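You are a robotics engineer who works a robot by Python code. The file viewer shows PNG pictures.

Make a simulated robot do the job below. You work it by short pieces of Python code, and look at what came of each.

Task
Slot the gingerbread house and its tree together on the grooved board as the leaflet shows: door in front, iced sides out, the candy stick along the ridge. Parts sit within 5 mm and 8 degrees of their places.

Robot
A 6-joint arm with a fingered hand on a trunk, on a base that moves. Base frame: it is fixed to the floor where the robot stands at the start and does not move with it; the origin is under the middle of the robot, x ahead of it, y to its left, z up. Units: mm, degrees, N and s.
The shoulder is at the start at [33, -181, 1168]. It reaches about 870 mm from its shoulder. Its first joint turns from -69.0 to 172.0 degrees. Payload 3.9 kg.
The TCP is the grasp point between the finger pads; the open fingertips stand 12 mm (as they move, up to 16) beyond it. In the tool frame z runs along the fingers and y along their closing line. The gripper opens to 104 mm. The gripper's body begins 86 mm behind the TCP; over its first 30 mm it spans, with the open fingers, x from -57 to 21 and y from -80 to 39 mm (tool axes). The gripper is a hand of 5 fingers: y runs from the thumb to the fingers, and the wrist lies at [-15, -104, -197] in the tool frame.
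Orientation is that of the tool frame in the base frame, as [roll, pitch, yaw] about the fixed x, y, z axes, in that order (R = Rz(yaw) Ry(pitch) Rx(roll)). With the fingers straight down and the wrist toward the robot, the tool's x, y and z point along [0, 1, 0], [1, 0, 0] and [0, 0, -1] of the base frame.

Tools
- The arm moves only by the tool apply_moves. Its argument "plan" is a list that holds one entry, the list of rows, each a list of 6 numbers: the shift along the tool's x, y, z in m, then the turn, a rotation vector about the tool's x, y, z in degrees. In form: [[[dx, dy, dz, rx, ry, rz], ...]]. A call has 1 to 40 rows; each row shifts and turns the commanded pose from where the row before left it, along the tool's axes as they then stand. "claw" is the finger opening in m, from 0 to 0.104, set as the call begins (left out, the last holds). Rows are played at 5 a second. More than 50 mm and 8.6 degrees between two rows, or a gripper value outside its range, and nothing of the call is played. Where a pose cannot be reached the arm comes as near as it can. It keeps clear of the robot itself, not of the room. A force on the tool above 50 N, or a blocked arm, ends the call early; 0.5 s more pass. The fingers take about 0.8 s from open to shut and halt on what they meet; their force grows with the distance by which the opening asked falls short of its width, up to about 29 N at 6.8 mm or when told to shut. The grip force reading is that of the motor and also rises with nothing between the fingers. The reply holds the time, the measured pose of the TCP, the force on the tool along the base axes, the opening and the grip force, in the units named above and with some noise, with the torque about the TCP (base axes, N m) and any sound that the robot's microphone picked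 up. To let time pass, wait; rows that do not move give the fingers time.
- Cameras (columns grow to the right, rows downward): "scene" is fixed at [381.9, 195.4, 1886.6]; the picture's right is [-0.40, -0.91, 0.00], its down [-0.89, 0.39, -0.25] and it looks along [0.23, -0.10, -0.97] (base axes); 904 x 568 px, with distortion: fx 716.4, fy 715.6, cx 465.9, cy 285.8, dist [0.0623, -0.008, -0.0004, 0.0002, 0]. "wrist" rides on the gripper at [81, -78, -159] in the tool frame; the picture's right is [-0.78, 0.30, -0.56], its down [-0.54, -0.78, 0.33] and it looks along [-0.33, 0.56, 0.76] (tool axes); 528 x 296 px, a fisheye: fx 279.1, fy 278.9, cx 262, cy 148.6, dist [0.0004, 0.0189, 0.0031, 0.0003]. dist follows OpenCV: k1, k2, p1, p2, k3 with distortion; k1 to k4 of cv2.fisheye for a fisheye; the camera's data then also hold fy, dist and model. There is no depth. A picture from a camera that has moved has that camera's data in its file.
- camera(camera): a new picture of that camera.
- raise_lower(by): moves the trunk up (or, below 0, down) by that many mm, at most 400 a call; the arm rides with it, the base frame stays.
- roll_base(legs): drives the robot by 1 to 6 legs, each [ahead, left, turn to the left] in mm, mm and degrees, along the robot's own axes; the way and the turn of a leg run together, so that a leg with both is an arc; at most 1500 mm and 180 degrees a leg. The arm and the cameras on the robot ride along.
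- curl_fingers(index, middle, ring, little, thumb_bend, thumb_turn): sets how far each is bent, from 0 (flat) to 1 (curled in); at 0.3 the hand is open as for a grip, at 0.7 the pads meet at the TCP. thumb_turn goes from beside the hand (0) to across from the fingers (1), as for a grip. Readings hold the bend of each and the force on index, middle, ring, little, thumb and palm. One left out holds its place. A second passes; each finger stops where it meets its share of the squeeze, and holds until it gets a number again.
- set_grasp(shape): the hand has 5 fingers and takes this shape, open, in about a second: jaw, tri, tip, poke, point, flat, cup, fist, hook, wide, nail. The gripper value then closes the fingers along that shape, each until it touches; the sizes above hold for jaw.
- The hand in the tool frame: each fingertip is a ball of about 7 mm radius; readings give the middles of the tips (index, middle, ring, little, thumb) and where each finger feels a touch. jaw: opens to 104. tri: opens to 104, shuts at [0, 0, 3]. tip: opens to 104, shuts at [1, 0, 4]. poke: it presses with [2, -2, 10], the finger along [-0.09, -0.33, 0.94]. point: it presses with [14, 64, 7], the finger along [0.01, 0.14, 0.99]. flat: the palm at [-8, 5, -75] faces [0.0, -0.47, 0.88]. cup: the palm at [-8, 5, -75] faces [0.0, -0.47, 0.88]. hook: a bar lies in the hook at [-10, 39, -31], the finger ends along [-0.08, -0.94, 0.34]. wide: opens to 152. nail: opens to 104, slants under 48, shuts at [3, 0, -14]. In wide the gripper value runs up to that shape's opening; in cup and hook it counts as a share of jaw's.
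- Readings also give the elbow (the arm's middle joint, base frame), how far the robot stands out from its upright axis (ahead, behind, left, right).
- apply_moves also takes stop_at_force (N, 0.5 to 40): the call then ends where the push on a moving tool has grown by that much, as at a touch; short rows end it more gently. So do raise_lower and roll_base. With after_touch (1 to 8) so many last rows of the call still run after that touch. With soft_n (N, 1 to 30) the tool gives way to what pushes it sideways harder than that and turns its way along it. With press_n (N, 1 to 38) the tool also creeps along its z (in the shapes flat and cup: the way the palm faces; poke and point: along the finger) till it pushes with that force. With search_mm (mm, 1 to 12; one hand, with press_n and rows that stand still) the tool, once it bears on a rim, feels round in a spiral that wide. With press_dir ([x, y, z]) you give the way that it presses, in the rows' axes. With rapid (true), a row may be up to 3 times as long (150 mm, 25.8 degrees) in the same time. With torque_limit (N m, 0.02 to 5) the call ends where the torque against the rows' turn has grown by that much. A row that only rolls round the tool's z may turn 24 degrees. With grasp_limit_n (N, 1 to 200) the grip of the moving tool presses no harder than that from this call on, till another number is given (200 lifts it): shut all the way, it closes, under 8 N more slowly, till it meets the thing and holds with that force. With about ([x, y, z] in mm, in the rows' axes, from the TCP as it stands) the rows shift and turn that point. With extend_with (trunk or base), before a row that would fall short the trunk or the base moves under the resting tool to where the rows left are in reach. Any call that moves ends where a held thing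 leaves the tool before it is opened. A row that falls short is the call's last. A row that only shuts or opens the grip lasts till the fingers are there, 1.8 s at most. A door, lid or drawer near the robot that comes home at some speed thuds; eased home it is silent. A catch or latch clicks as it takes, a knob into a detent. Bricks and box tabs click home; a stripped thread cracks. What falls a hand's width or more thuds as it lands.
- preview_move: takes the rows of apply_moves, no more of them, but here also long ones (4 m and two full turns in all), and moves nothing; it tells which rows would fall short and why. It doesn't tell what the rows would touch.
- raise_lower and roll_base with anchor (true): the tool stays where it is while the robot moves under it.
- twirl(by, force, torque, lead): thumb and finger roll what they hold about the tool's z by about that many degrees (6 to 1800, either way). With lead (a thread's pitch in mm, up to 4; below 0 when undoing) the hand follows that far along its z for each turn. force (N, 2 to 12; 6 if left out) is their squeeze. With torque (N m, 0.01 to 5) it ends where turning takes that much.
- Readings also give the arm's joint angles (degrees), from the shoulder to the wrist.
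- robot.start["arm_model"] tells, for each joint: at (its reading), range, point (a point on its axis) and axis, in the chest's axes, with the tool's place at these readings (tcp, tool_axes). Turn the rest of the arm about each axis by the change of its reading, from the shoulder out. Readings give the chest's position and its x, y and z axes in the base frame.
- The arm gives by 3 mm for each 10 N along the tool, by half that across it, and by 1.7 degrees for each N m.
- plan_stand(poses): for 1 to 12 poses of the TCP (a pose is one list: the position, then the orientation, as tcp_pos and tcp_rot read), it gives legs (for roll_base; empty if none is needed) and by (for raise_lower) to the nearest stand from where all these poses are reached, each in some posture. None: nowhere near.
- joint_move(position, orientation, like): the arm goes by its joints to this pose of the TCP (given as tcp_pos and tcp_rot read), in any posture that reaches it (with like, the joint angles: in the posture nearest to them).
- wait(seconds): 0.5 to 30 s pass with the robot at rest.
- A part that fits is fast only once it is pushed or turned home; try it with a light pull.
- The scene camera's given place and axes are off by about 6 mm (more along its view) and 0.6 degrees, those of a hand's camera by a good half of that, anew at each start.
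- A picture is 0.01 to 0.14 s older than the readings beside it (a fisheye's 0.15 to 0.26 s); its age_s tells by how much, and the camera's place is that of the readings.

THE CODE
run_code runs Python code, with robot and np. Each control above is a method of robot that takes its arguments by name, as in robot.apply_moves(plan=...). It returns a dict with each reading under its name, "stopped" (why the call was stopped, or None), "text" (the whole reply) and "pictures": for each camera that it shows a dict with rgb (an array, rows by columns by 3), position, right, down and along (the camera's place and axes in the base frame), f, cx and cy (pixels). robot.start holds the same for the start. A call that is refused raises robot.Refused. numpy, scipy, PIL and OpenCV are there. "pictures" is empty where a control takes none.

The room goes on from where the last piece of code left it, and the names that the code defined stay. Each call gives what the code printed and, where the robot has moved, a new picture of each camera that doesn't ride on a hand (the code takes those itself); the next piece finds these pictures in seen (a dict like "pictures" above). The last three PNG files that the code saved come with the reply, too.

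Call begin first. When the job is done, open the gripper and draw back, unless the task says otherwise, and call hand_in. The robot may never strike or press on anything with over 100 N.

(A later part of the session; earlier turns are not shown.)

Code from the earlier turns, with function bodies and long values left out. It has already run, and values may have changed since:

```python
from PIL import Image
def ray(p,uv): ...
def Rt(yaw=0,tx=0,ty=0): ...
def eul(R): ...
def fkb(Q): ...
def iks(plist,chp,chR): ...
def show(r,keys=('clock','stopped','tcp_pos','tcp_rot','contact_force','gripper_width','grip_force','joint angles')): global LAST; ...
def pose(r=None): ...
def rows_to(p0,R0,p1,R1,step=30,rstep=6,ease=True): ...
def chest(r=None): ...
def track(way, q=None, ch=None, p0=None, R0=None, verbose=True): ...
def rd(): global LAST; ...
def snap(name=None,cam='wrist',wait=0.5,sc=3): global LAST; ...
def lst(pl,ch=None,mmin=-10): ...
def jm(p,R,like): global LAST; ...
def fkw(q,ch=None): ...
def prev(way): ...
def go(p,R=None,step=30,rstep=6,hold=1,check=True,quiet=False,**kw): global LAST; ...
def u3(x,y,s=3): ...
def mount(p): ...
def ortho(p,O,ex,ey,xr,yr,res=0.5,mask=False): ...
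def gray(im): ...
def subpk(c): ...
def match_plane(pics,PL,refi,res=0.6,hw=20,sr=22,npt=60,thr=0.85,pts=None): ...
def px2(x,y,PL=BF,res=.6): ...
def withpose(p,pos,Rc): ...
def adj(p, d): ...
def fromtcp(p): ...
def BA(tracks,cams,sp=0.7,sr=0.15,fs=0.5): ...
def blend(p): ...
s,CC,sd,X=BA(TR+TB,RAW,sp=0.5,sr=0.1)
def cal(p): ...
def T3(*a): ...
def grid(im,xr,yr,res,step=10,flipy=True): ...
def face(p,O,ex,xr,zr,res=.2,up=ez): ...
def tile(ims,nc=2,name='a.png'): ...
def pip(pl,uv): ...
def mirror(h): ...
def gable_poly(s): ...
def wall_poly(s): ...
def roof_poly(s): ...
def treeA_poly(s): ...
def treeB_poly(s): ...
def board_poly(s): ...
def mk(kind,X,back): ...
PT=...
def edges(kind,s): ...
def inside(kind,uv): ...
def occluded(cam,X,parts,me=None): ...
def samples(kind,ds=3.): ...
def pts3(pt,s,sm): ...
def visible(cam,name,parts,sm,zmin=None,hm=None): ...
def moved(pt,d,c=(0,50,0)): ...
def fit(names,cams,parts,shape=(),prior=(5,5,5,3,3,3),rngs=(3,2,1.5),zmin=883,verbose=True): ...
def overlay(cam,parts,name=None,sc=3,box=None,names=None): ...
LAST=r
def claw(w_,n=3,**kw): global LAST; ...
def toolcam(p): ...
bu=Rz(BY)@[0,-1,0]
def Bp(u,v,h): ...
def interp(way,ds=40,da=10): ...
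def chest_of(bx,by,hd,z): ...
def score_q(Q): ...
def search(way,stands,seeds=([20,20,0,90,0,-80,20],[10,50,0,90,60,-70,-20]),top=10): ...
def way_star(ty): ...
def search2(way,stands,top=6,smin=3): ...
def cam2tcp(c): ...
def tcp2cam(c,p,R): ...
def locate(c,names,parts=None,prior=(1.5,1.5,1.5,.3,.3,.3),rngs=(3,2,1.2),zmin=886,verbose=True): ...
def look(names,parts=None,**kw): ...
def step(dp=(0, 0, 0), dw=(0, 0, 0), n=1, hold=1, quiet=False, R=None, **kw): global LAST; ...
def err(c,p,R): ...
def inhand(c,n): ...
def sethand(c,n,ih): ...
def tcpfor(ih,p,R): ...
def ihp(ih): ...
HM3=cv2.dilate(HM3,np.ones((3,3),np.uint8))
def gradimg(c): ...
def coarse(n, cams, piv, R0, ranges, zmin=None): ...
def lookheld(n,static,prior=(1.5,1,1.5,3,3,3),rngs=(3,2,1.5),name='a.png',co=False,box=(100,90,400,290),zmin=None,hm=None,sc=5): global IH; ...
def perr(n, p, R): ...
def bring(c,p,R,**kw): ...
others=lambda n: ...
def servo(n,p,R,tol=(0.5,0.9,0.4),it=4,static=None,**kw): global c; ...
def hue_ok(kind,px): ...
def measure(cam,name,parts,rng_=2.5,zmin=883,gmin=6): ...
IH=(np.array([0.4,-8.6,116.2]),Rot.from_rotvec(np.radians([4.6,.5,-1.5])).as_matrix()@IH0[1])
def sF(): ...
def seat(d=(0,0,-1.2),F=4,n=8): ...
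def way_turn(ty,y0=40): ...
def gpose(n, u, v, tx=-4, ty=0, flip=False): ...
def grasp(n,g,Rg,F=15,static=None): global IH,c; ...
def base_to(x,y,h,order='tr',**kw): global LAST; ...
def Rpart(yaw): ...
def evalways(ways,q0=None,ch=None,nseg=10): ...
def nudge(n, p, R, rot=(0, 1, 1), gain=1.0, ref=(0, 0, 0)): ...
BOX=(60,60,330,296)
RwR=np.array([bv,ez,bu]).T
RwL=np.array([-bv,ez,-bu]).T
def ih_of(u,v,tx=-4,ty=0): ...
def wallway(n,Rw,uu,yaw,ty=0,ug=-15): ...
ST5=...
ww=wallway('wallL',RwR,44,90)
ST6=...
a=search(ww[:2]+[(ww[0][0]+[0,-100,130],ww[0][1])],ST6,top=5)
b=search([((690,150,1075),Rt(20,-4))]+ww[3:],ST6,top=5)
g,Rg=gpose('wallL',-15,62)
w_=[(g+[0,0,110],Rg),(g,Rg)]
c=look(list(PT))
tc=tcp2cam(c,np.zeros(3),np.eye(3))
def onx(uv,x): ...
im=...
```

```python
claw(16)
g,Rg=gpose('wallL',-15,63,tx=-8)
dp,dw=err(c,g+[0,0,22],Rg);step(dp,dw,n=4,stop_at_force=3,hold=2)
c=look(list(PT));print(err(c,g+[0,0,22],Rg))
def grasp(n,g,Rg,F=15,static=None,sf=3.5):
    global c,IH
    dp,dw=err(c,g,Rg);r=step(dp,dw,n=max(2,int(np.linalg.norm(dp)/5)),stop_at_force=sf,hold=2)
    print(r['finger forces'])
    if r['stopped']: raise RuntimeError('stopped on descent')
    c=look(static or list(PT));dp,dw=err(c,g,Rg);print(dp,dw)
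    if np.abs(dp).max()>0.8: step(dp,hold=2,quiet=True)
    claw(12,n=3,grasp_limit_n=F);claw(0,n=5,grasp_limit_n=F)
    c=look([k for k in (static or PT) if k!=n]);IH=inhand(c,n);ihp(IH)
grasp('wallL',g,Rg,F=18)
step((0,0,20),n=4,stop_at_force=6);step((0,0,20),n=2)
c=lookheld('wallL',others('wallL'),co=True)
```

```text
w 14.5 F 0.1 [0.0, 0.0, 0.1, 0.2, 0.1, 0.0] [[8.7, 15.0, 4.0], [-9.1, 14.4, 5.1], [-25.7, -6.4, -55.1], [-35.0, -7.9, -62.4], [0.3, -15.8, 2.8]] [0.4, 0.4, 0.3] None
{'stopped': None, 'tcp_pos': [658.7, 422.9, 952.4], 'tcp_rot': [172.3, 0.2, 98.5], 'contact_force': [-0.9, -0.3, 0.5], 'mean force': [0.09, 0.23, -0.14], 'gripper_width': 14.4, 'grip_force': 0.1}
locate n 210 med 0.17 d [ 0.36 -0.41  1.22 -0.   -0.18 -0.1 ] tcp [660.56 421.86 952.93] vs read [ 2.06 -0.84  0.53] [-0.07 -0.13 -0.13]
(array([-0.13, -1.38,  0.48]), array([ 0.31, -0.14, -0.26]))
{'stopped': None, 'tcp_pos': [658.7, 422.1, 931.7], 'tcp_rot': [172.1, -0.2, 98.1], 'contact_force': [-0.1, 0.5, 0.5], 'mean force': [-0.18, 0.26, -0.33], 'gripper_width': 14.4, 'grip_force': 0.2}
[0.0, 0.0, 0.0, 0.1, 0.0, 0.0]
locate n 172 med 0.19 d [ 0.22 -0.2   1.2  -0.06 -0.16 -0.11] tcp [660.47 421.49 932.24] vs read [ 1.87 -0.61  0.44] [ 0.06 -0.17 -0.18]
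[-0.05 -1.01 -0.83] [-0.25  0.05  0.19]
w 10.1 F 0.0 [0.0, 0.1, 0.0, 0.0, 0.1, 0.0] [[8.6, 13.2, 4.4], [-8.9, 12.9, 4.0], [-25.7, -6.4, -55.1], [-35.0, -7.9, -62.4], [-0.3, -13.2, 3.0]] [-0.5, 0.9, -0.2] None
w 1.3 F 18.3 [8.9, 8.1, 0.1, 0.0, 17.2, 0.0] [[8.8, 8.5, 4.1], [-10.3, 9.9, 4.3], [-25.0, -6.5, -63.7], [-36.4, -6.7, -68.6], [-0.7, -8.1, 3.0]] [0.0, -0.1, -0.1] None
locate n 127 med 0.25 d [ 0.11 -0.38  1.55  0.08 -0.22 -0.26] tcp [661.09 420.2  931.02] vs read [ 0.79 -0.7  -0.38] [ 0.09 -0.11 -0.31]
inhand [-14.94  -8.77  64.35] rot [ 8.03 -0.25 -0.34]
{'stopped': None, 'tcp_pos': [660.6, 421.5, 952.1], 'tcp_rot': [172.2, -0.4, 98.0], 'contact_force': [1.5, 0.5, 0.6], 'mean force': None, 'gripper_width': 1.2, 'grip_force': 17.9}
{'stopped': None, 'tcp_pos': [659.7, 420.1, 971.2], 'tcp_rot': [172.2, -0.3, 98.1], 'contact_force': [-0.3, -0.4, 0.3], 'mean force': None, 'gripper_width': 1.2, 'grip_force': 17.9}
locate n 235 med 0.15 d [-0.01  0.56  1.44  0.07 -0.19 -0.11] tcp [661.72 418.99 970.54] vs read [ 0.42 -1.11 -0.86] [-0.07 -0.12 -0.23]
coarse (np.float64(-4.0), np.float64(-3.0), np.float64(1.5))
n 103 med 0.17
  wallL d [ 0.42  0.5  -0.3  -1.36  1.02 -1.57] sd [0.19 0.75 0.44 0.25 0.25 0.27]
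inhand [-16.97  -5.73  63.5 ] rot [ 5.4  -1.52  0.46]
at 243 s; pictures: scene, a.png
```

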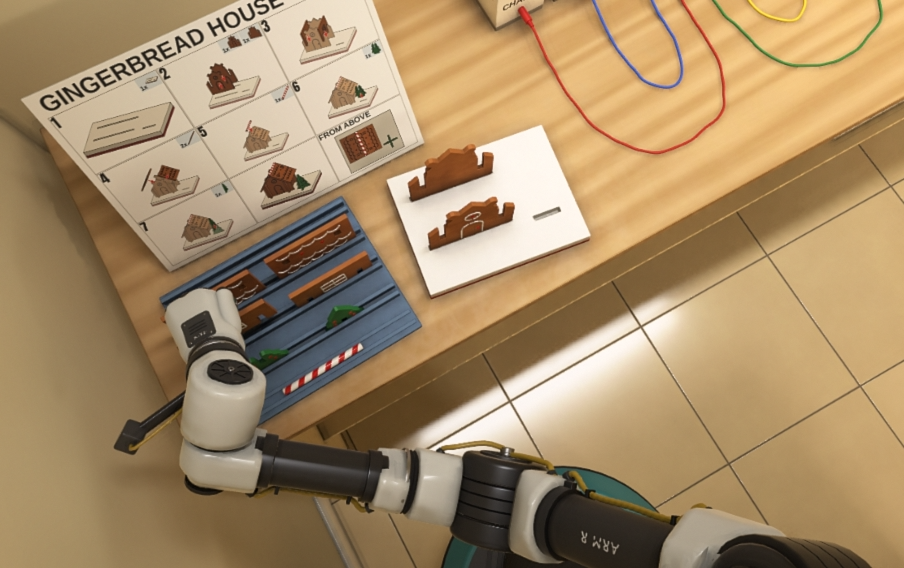

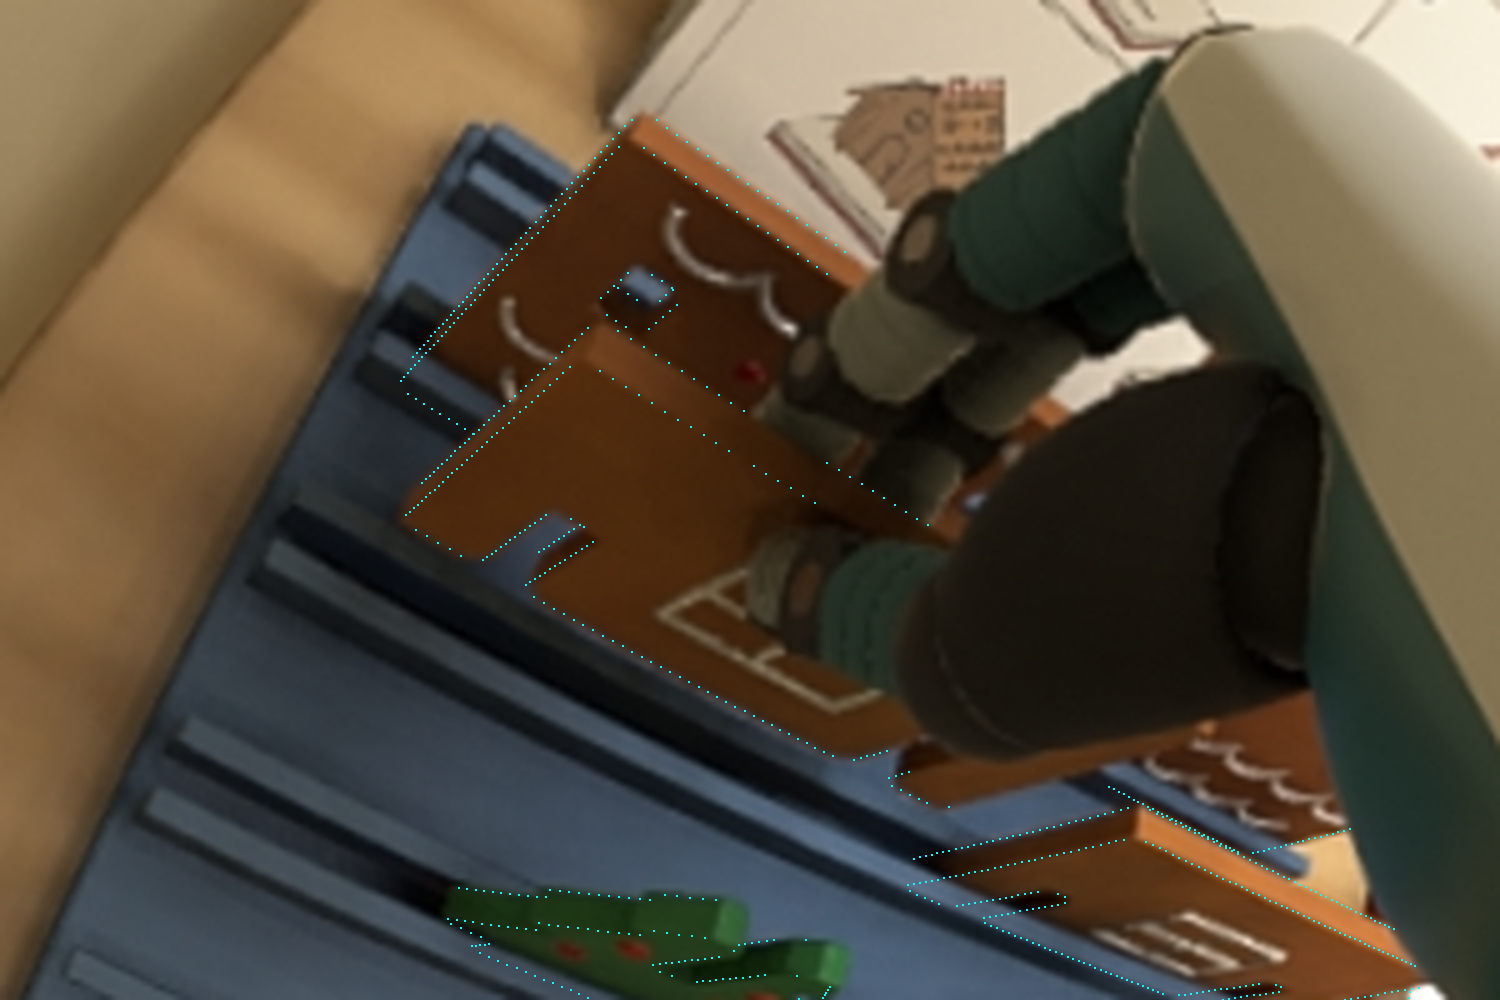

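```python
go((660,400,1082),step=25)
base_to(30,100,41,order='rt')
wp=[(Bp(-60,0,137),Rpart(50)),(Bp(44,0,137),RwR),(Bp(44,0,90),RwR),(Bp(44,0,0),RwR)]
w_=[tcpfor(IH,*x) for x in wp];track(w_);pv=prev(w_);print(pv['text'])
go(*w_[0],step=25,rstep=5,hold=0);go(*w_[1],step=25,rstep=5)
c=lookheld('wallL',others('wallL'),co=True,box=BOX);perr('wallL',Bp(44,0,0),RwR);
```

```text
{'clock': 244.6, 'stopped': None, 'tcp_pos': [658.2, 400.5, 1080.9], 'tcp_rot': [172.2, -0.3, 98.1], 'contact_force': [-0.3, -0.1, -1.0], 'gripper_width': 1.7, 'grip_force': 17.5, 'joint angles': [38.9, 9.2, 0.0, 86.2, -24.3, -92.1, 39.7]}
{'stopped': None, 'tcp_pos': [717.8, 183.8, 1080.9], 'tcp_rot': [171.8, -0.2, 79.4], 'robot x, y, heading': [25.1, 95.6, 40.8], 'chest position': [8.8, 77.3, 1323.3], 'joint angles': [38.6, 9.2, 0.0, 86.5, -24.6, -91.7, 39.7], 'contact_force': [0.4, -0.3, -0.1]}
[ 707.87  118.63 1084.44] margin 24 err 0.0 [ 24.  48. 100.  54. -78.  -0.]
[ 699.73    5.52 1084.44] margin 29 err 0.0 [ 25.  66.  79.  97. -86. -52.]
[ 699.73    5.52 1037.44] margin 31 err 0.0 [ 22.  63.  77.  95. -83. -56.]
[699.73   5.52 947.44] margin 33 err 0.0 [ 21.  54.  67.  89. -80. -66.]
every row is in reach
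fingertips at the last pose, as now bent (base frame): [[693.0, 14.0, 944.0], [711.0, 14.0, 944.0], [727.0, -6.0, 1012.0], [739.0, -9.0, 1015.0], [702.0, -3.0, 943.0]]
{'clock': 249.8, 'stopped': None, 'tcp_pos': [708.9, 116.8, 1084.1], 'tcp_rot': [174.4, -1.5, 140.5], 'contact_force': [0.3, -0.6, -0.6], 'gripper_width': 1.4, 'grip_force': 17.4, 'joint angles': [24.5, 47.7, 0.0, 100.7, 53.2, -78.6, 0.3]}
{'clock': 252.2, 'stopped': None, 'tcp_pos': [699.6, 7.3, 1083.9], 'tcp_rot': [174.3, -1.4, 178.2], 'contact_force': [-0.1, -0.9, 0.2], 'gripper_width': 1.4, 'grip_force': 18.3, 'joint angles': [24.9, 65.9, 0.0, 80.5, 97.3, -85.5, -51.0]}
locate n 871 med 0.15 d [-0.51  0.4   0.56 -0.01 -0.03  0.05] tcp [ 700.32    7.68 1084.07] vs read [0.62 0.48 0.27] [ 0.05 -0.15  0.03]
coarse (np.float64(0.0), np.float64(0.0), np.float64(-1.5))
n 104 med 0.15
  wallL d [ 0.5  -0.23  0.26  0.16 -0.07 -1.09] sd [0.22 0.74 0.43 0.23 0.25 0.26]
inhand [-16.7   -5.42  63.72] rot [ 5.23 -0.51 -0.92]
part err uvn [  0.37 136.49  -2.85] rot [ 0.43  1.68 -0.81]
at 253 s; pictures: scene, a.png
```

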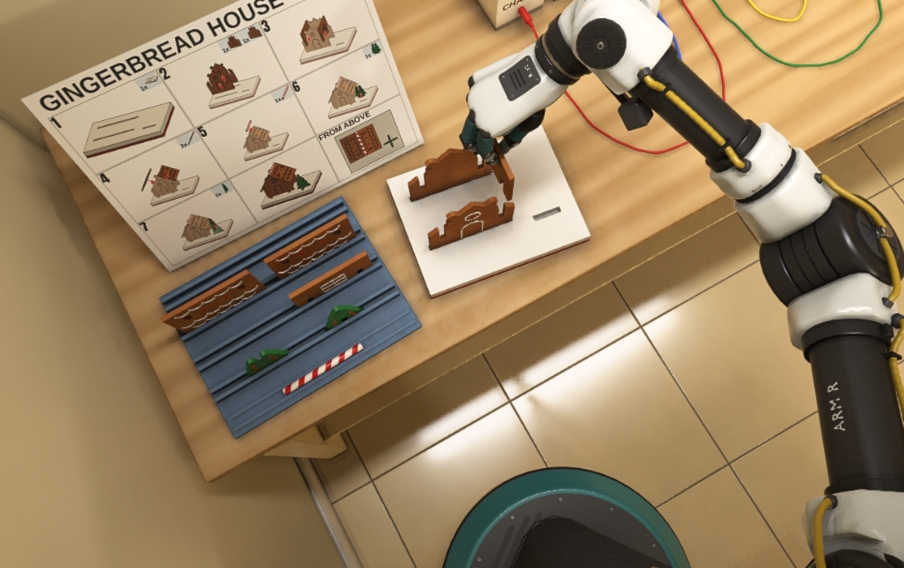

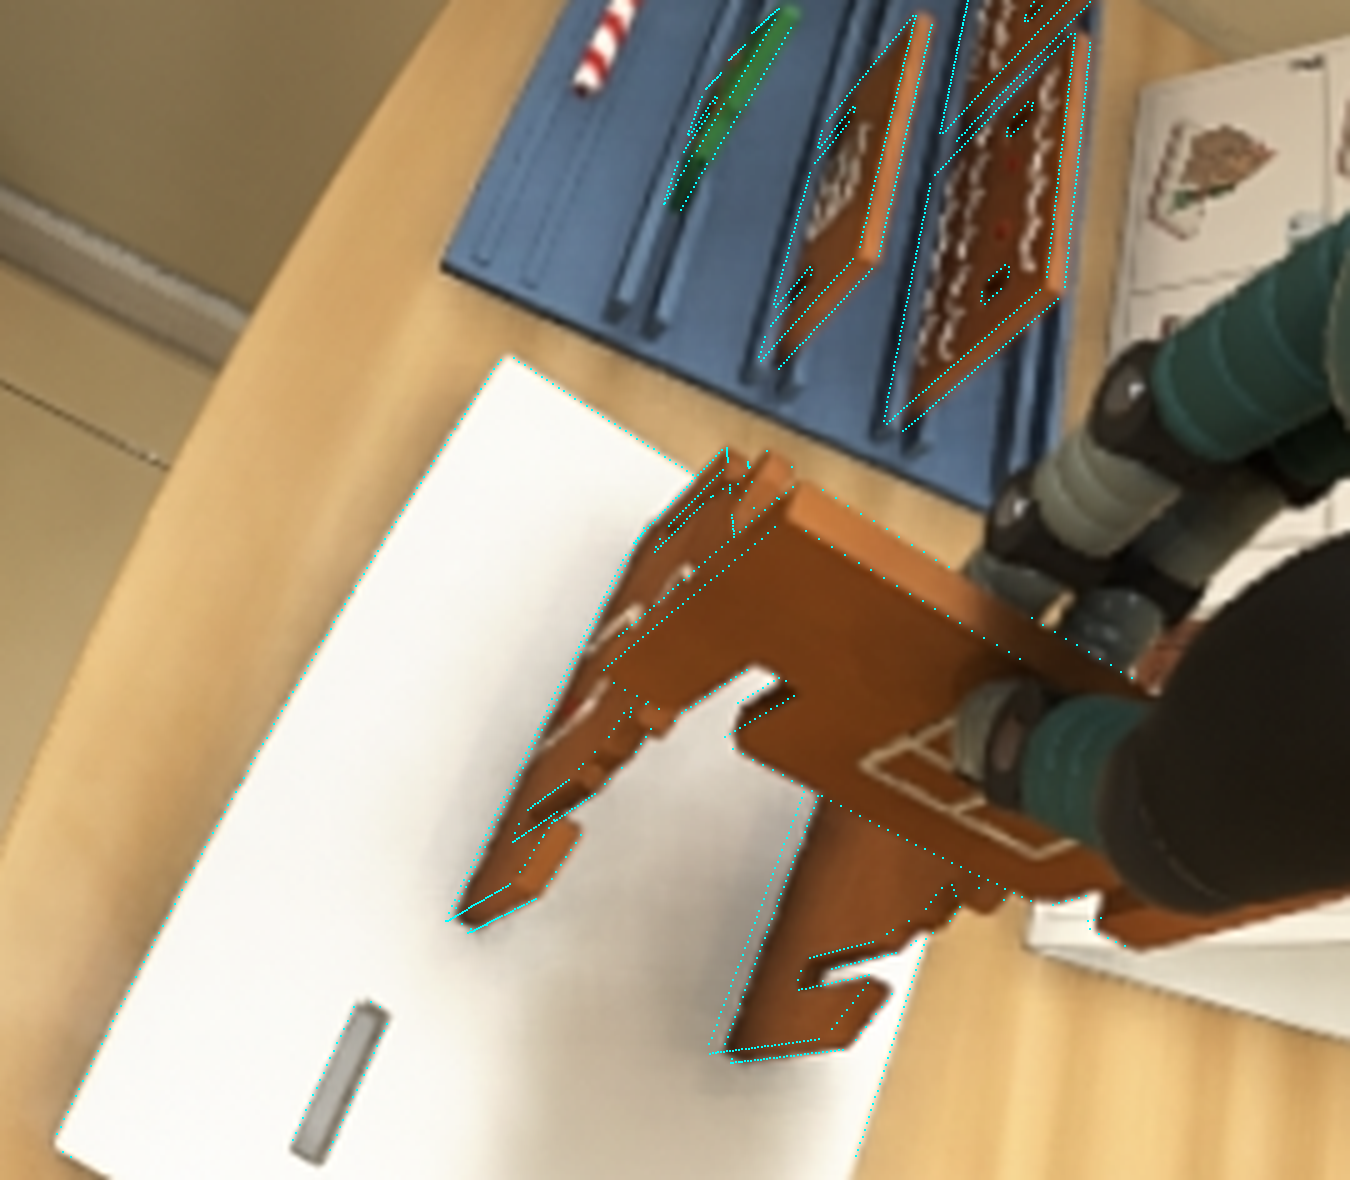

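```python
s_=cal(snap(cam='scene',wait=0));SCN=locate.__call__(dict(CC[13]),['board','roofR','roofL','treeA','treeB'],prior=(3,3,3,.2,.2,.2),verbose=False)
print(SCN['position']-CC[13]['position'])
def scene():
    p=snap(cam='scene',wait=0);return dict(SCN,rgb=p['rgb'])
def look2(n,static=None,prior=(1.5,1,1.5,3,3,3),rngs=(3,2,1.5),co=False,box=BOX,zmin=None,sbox=(390,110,590,300),hm=None,two=True):
    global IH,SS
    c=cal(snap());c['hm']=HM3 if hm is None else hm;sethand(c,n,IH)
    c=locate(c,static or others(n));sethand(c,n,IH);SS=scene()
    if co:
        p_,R_=cam2tcp(c);coarse(n,[c],p_+R_@[0,1,2.5],R_,[np.arange(-7,7.1,1),np.arange(-4,4.1,1),np.arange(-4.5,4.6,1.5)],zmin)
    fit([n],[c,SS] if two else [c],PT,prior=prior,zmin=zmin,rngs=rngs);IH=inhand(c,n);ihp(IH)
    overlay(c,PT,'a.png',5,box);overlay(SS,PT,'b.png',6,sbox)
    return c
nudge('wallL',Bp(43.8,0,100),RwR,rot=(1,1,1))
c=look2('wallL');perr('wallL',Bp(43.8,0,0),RwR)
nudge('wallL',Bp(43.8,0,50),RwR,rot=(1,1,1))
c=look2('wallL');perr('wallL',Bp(43.8,0,0),RwR);sF()
```

```text
[-2.99  1.66 -2.78]
locate n 863 med 0.15 d [-0.58 -0.32 -0.47  0.03 -0.03 -0.06] tcp [ 698.75    5.58 1048.17] vs read [0.05 0.48 0.87] [ 0.09  0.03 -0.1 ]
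n 184 med 0.34
  wallL d [-0.62  0.11 -0.7   0.14  3.01  0.1 ] sd [0.17 0.3  0.17 0.18 0.22 0.33]
inhand [-16.15  -4.61  63.69] rot [ 5.11 -0.47 -3.93]
part err uvn [ -0.93 100.86  -0.53] rot [ 0.3   2.96 -0.08]
locate n 736 med 0.15 d [-0.18  0.03  0.89 -0.06 -0.03 -0.  ] tcp [698.86   5.4  998.15] vs read [ 0.16  0.4  -0.75] [ 0.03  0.03 -0.01]
n 181 med 0.28
  wallL d [-0.07 -0.25 -0.33  0.17  0.44 -0.4 ] sd [0.15 0.3  0.18 0.18 0.22 0.28]
inhand [-15.7   -4.19  63.98] rot [ 4.96 -0.04 -4.36]
part err uvn [-0.9  50.67  0.6 ] rot [-0.11  0.5  -0.21]
  z [698.7, 5.0, 998.9] F [-0.18, -0.16, -0.59] M [0.0, -0.02, 0.04]  []
at 259 s; pictures: scene, a.png, b.png
```

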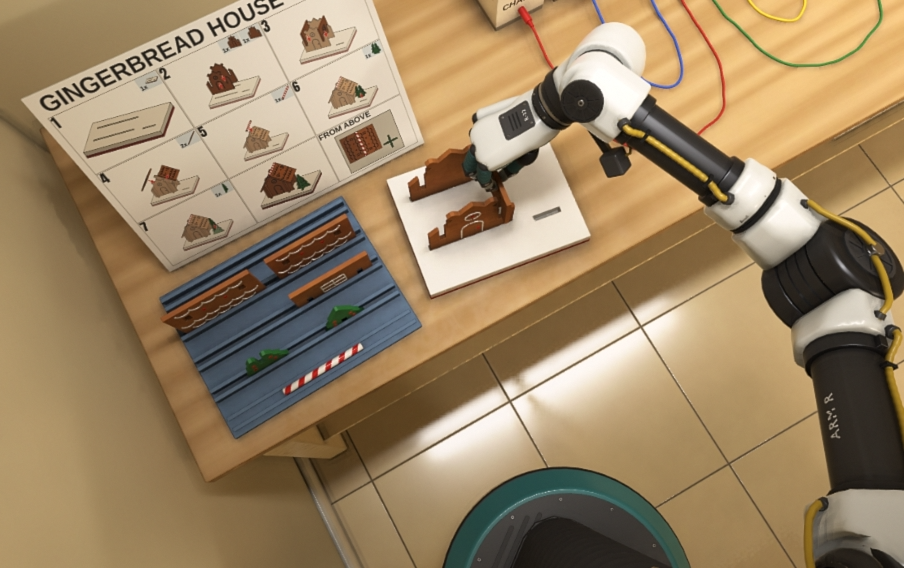

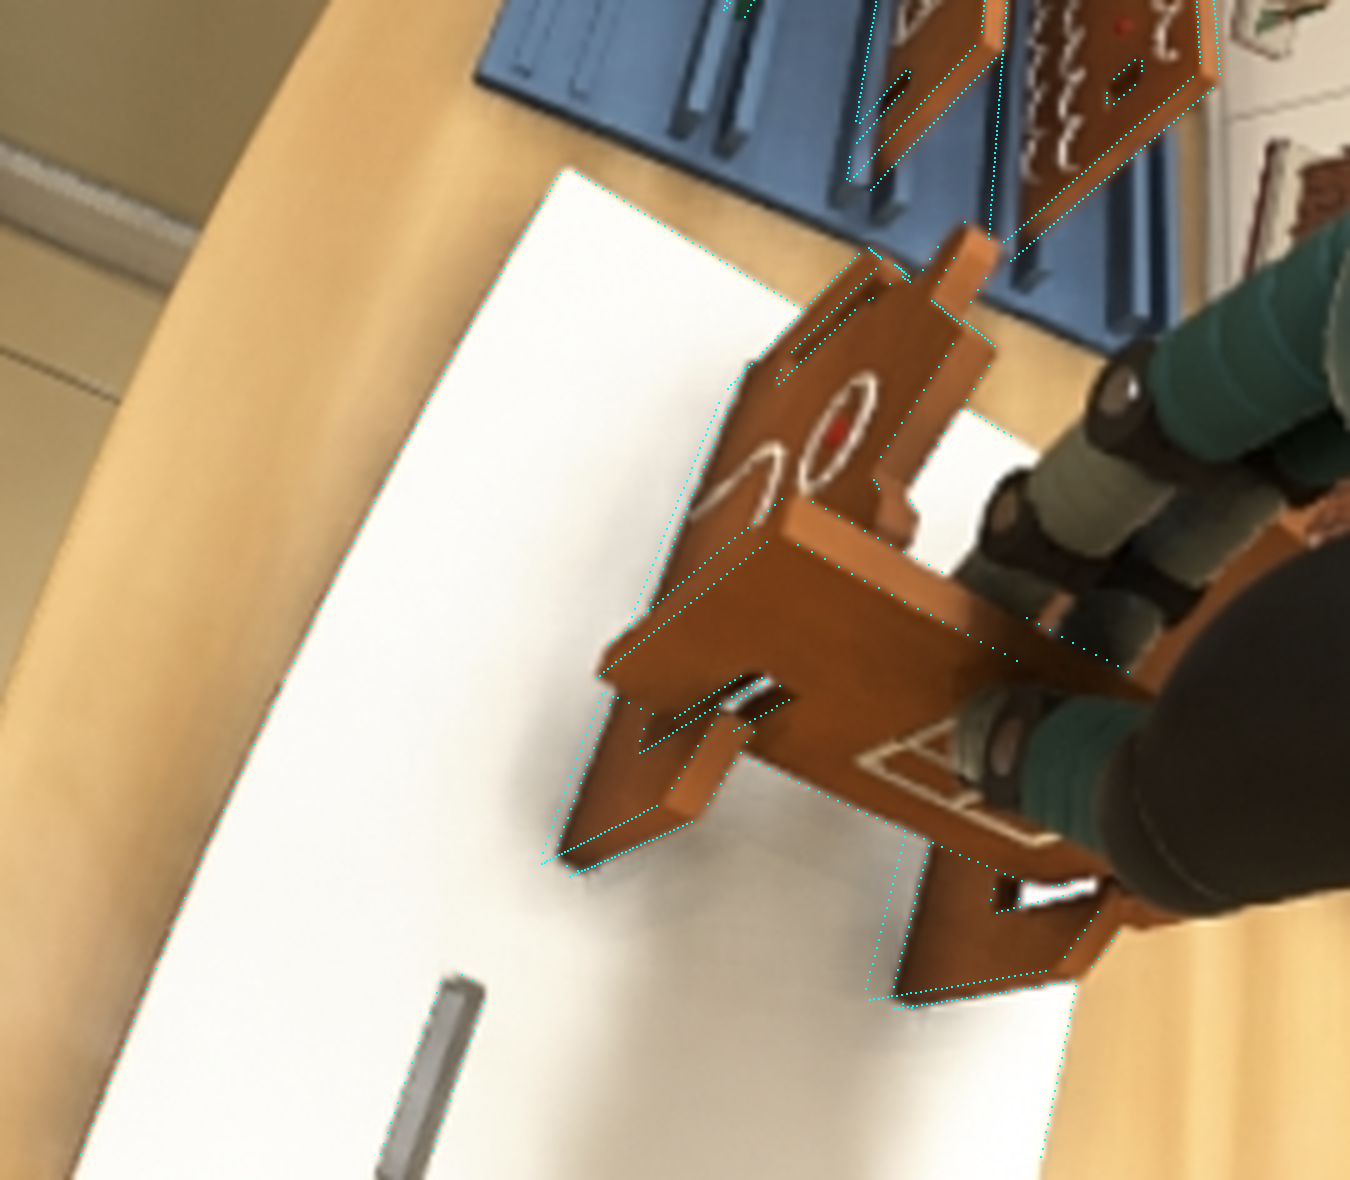

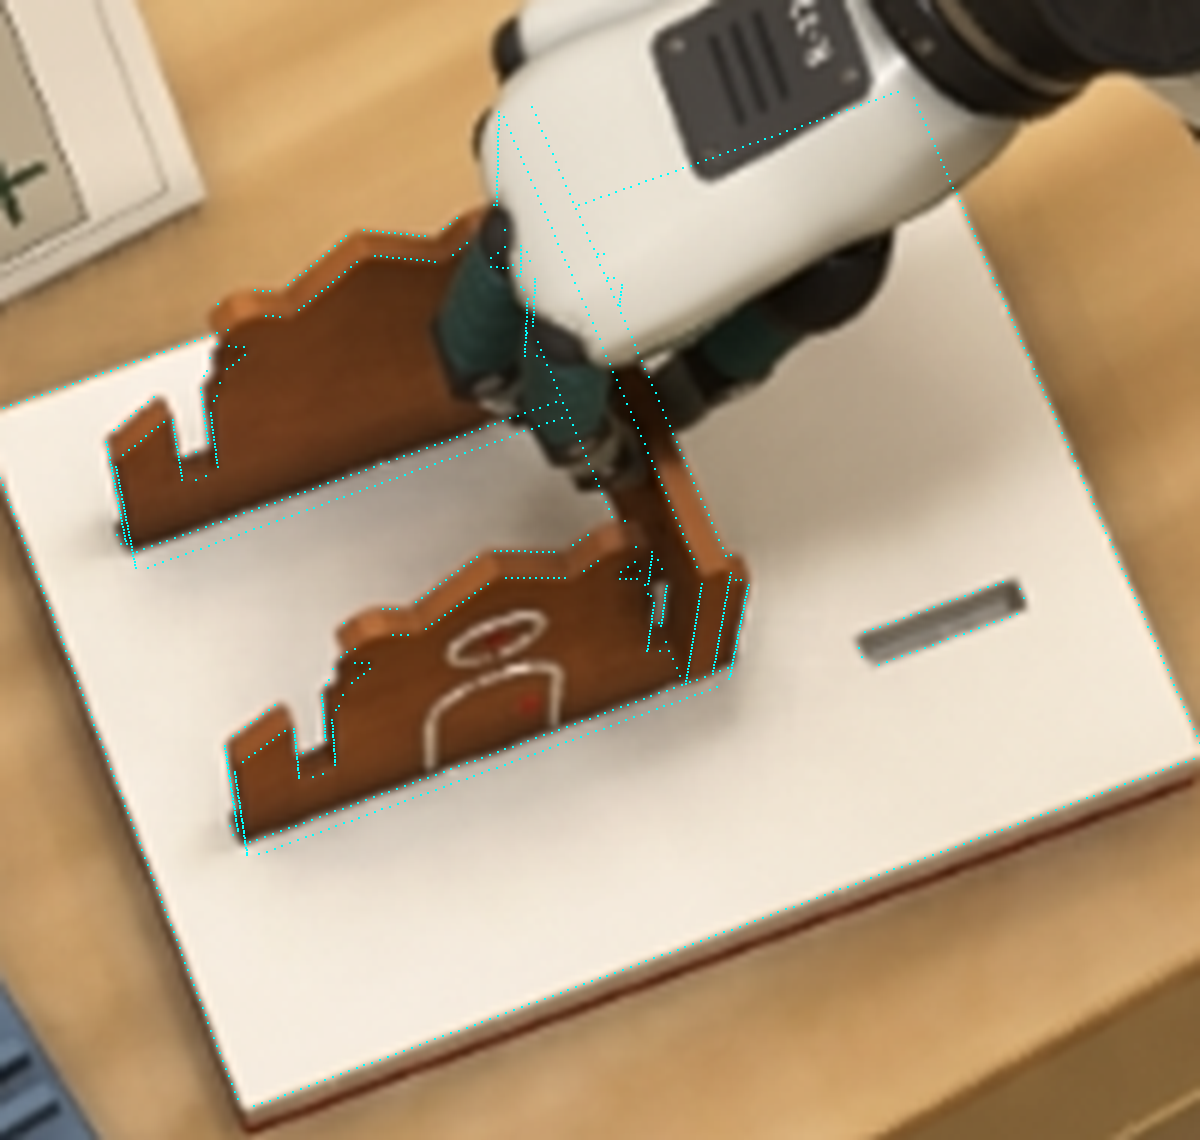

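```python
def sF(): 
    r=LAST;print('  z',r['tcp_pos'],'F',r.get('mean force') or r['contact_force'],'M',r['moment'],r['finger forces'],'stop' if r['stopped'] else '',[l for l in r['text'].split('\n') if 'sound' in l or 'heard' in l])
nudge('wallL',Bp(44.1,0,47),RwR,rot=(0,1,1))
hit=seat((0,0,-3),F=2,n=4)
c=look2('wallL');e,a=perr('wallL',Bp(44.1,0,0),RwR)
```

```text
z [700.2, 5.8, 989.8] F [0.36, 0.17, -0.33] M [-0.01, -0.01, -0.03] [8.6, 7.8, 0.0, 0.0, 16.3, 0.1]  []
  z [699.3, 4.6, 987.0] F [-0.12, 0.07, -0.85] M [-0.03, 0.0, -0.03] [8.8, 7.8, 0.1, 0.0, 16.4, 0.0]  []
  z [699.3, 6.9, 985.8] F [-0.29, -0.16, -0.47] M [-0.04, 0.02, 0.01] [8.8, 7.7, 0.0, 0.1, 16.5, 0.1]  []
  z [700.6, 6.3, 983.8] F [0.1, 0.29, 0.07] M [-0.06, 0.0, -0.04] [8.6, 7.8, 0.1, 0.0, 16.6, 0.0]  []
locate n 706 med 0.16 d [-1.59  0.98  0.33 -0.05 -0.05 -0.02] tcp [699.75   6.17 982.57] vs read [-0.75 -0.13 -1.23] [ 0.08 -0.06 -0.03]
n 184 med 0.19
  wallL d [ 0.17 -0.69  0.07  0.07 -1.02 -0.06] sd [0.13 0.28 0.17 0.16 0.2  0.25]
inhand [-15.82  -4.25  64.67] rot [ 4.89 -0.02 -3.33]
part err uvn [-0.17 34.34 -0.47] rot [ 0.03 -0.94 -0.49]
at 265 s; pictures: scene, a.png, b.png
```

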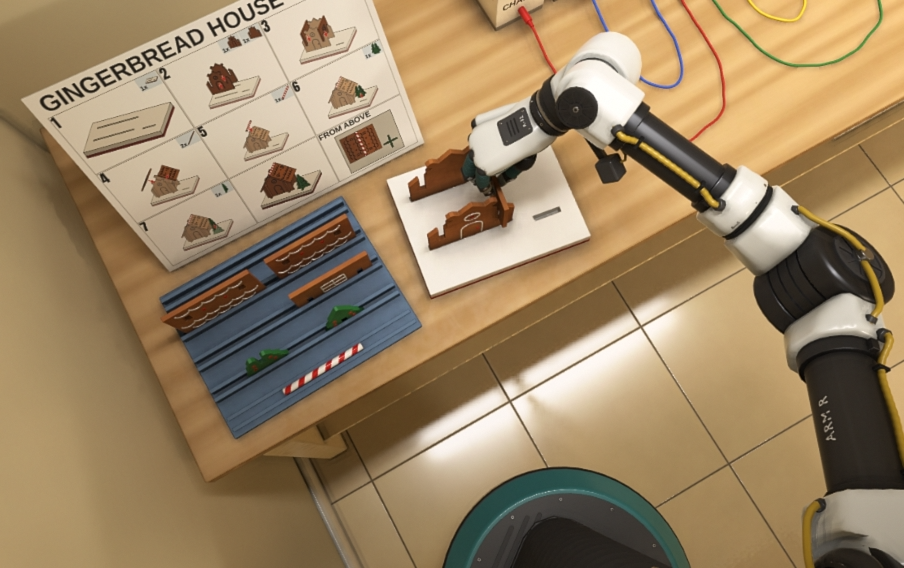

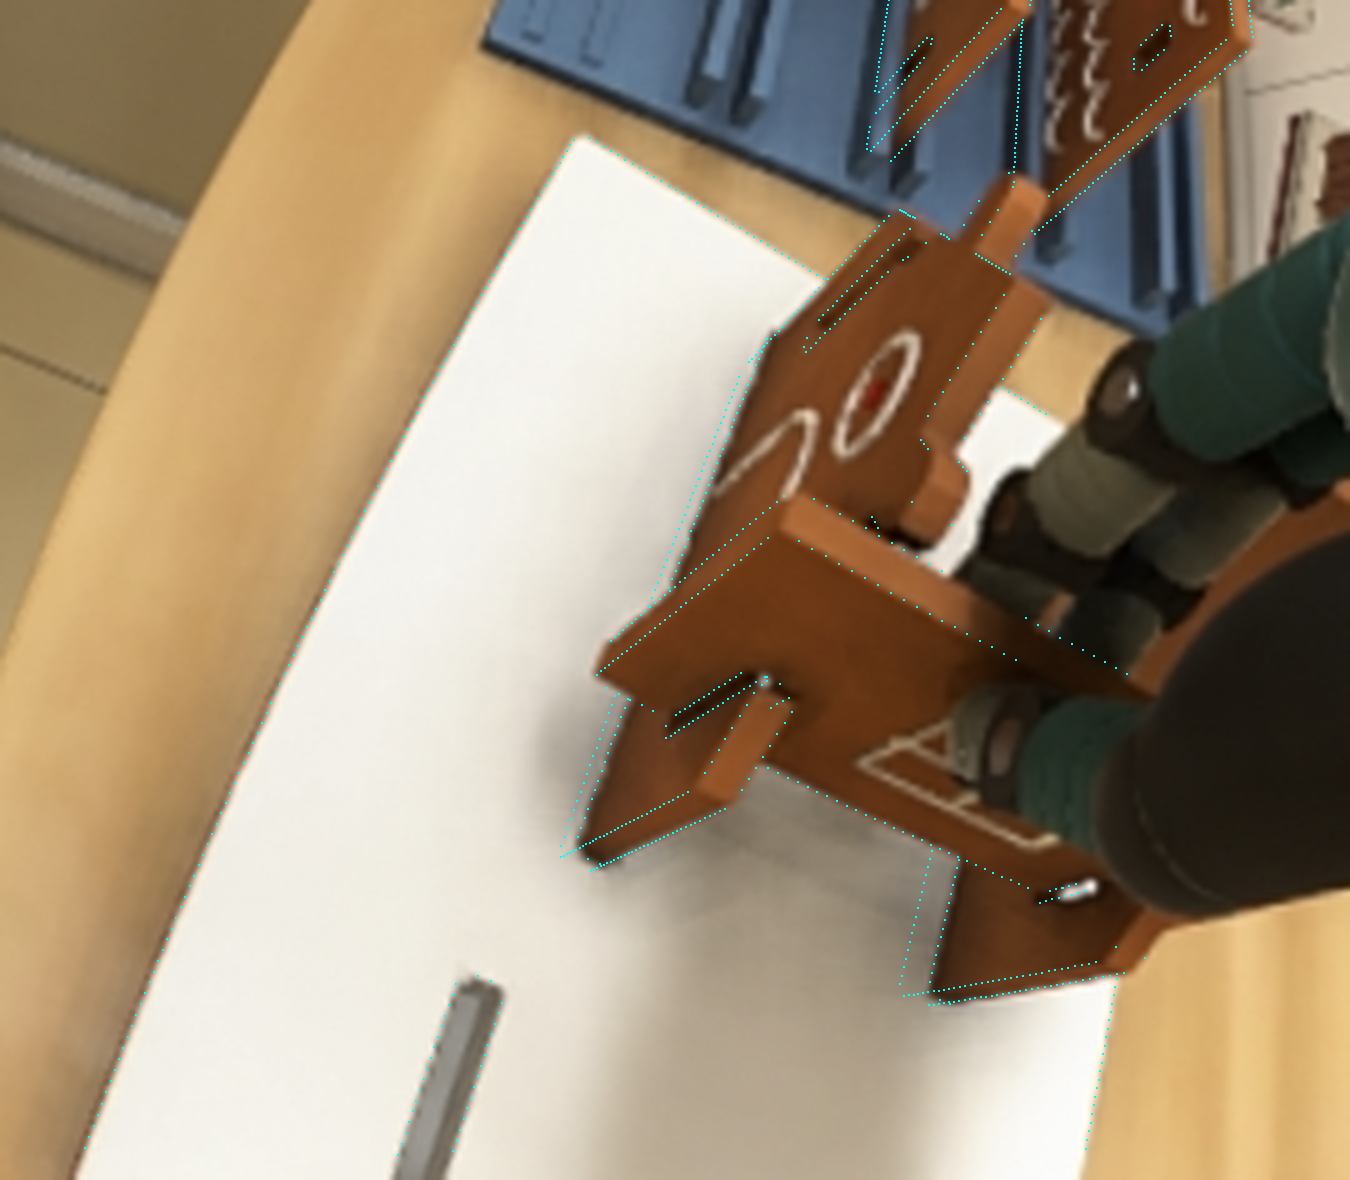

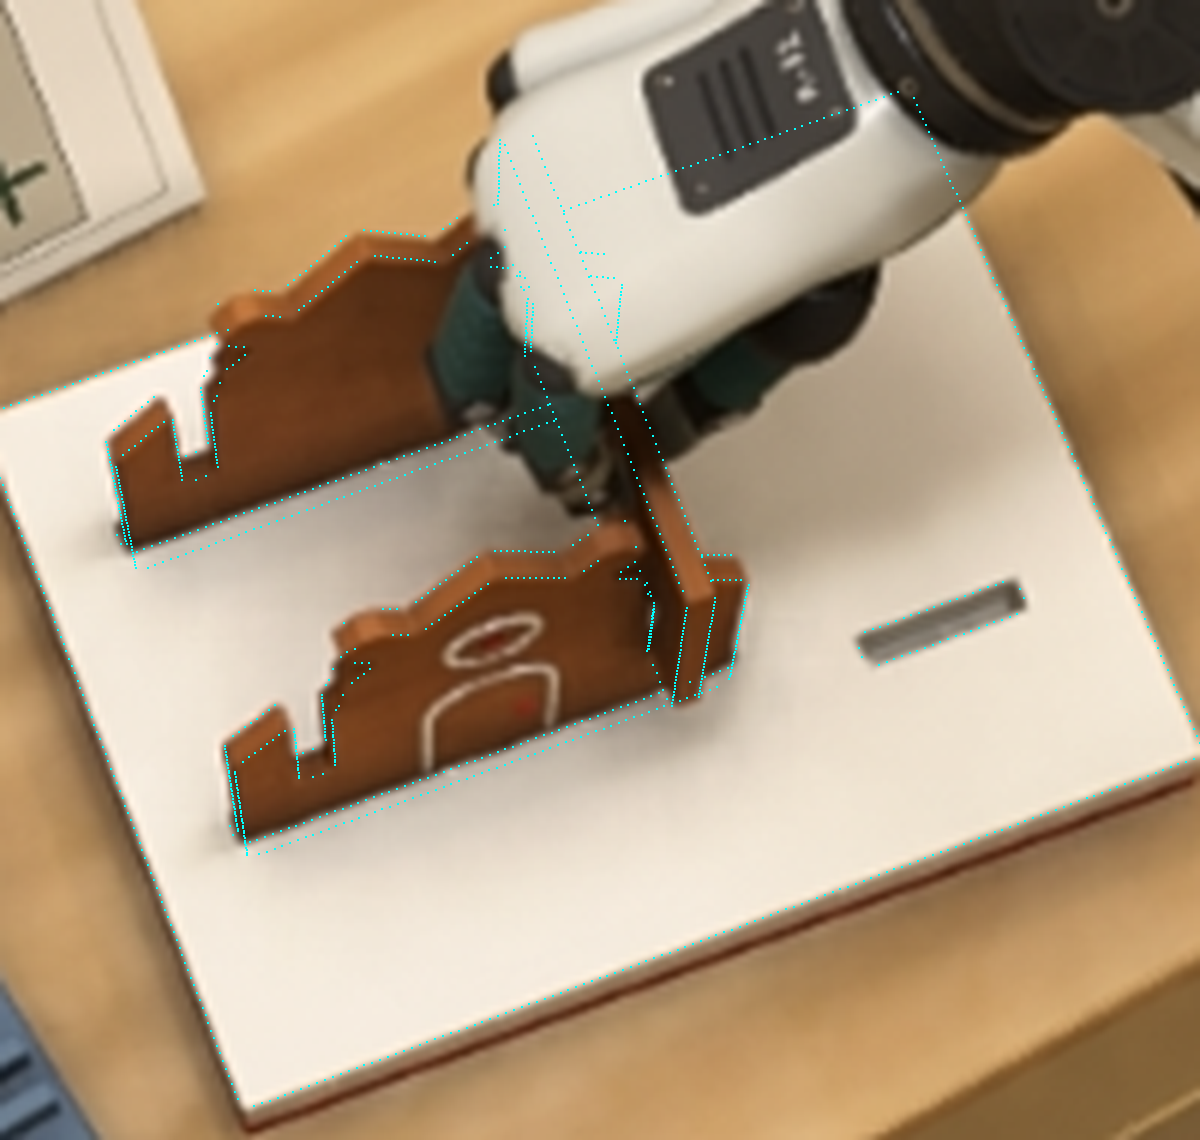

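```python
step(bu*0.3,(0,0,0.5),quiet=True)
hit=seat((0,0,-3),F=2.5,n=14)
c=look2('wallL',static=['board','roofR','wallR','treeB'],zmin=885);e,a=perr('wallL',Bp(44.1,0,0),RwR)
```

```text
z [699.8, 5.5, 979.6] F [-0.18, 0.27, -0.12] M [0.02, 0.03, 0.02] [8.6, 8.1, 0.0, 0.1, 16.4, 0.1]  []
  z [698.8, 5.1, 975.6] F [-0.11, 0.49, 0.13] M [0.01, 0.0, 0.01] [8.4, 8.3, 0.0, 0.0, 16.3, 0.0]  []
  z [700.1, 5.8, 973.5] F [-0.07, 0.27, 0.01] M [0.04, 0.0, 0.06] [8.4, 8.0, 0.0, 0.1, 16.3, 0.1]  []
  z [700.5, 5.5, 969.9] F [-0.13, 0.33, -0.58] M [0.0, 0.02, 0.0] [8.4, 8.2, 0.0, 0.0, 16.2, 0.0]  []
  z [700.3, 5.0, 966.9] F [0.2, 0.6, -0.25] M [0.0, 0.0, 0.05] [8.3, 8.2, 0.0, 0.0, 16.3, 0.1]  []
  z [699.0, 6.3, 964.3] F [0.45, 0.23, -0.72] M [0.01, -0.04, 0.01] [8.4, 7.9, 0.0, 0.1, 16.3, 0.0]  []
  z [698.4, 5.2, 960.9] F [0.31, 0.4, -0.32] M [-0.02, 0.02, 0.03] [8.1, 8.1, 0.0, 0.0, 15.6, 0.1]  []
  z [700.5, 5.7, 958.4] F [0.02, 0.7, -0.14] M [0.05, -0.01, 0.05] [8.3, 7.9, 0.1, 0.1, 15.7, 0.0]  []
  z [701.5, 4.9, 953.6] F [0.07, 0.25, -0.38] M [0.03, 0.01, 0.03] [8.4, 7.9, 0.0, 0.1, 16.1, 0.0]  []
  z [699.3, 7.2, 950.7] F [-0.09, -0.3, -0.34] M [0.02, 0.0, 0.03] [8.4, 7.5, 0.0, 0.0, 16.2, 0.0]  []
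  z [700.6, 6.0, 949.6] F [-0.11, -0.16, -0.58] M [0.0, -0.01, 0.01] [8.4, 7.6, 0.0, 0.0, 16.3, 0.0]  []
  z [699.0, 6.2, 946.0] F [-0.07, -0.42, -0.27] M [0.0, 0.03, 0.02] [8.5, 7.7, 0.1, 0.0, 16.2, 0.0]  []
  z [699.0, 6.4, 945.5] F [0.49, 0.08, 5.24] M [0.0, 0.02, -0.01] [8.8, 8.3, 0.1, 0.0, 17.0, 0.1]  []
locate n 407 med 0.12 d [-0.34 -0.19  0.19  0.03 -0.13  0.06] tcp [699.21   6.7  946.26] vs read [0.21 0.3  0.76] [ 0.06 -0.21 -0.06]
n 131 med 0.11
  wallL d [ 0.38  0.15  0.44  0.37 -0.03  0.2 ] sd [0.11 0.34 0.26 0.26 0.28 0.27]
inhand [-16.38  -4.32  64.51] rot [ 4.51 -0.21 -3.31]
part err uvn [ 0.09 -1.75 -0.81] rot [ 0.38 -1.   -0.04]
at 280 s; pictures: scene, a.png, b.png
```

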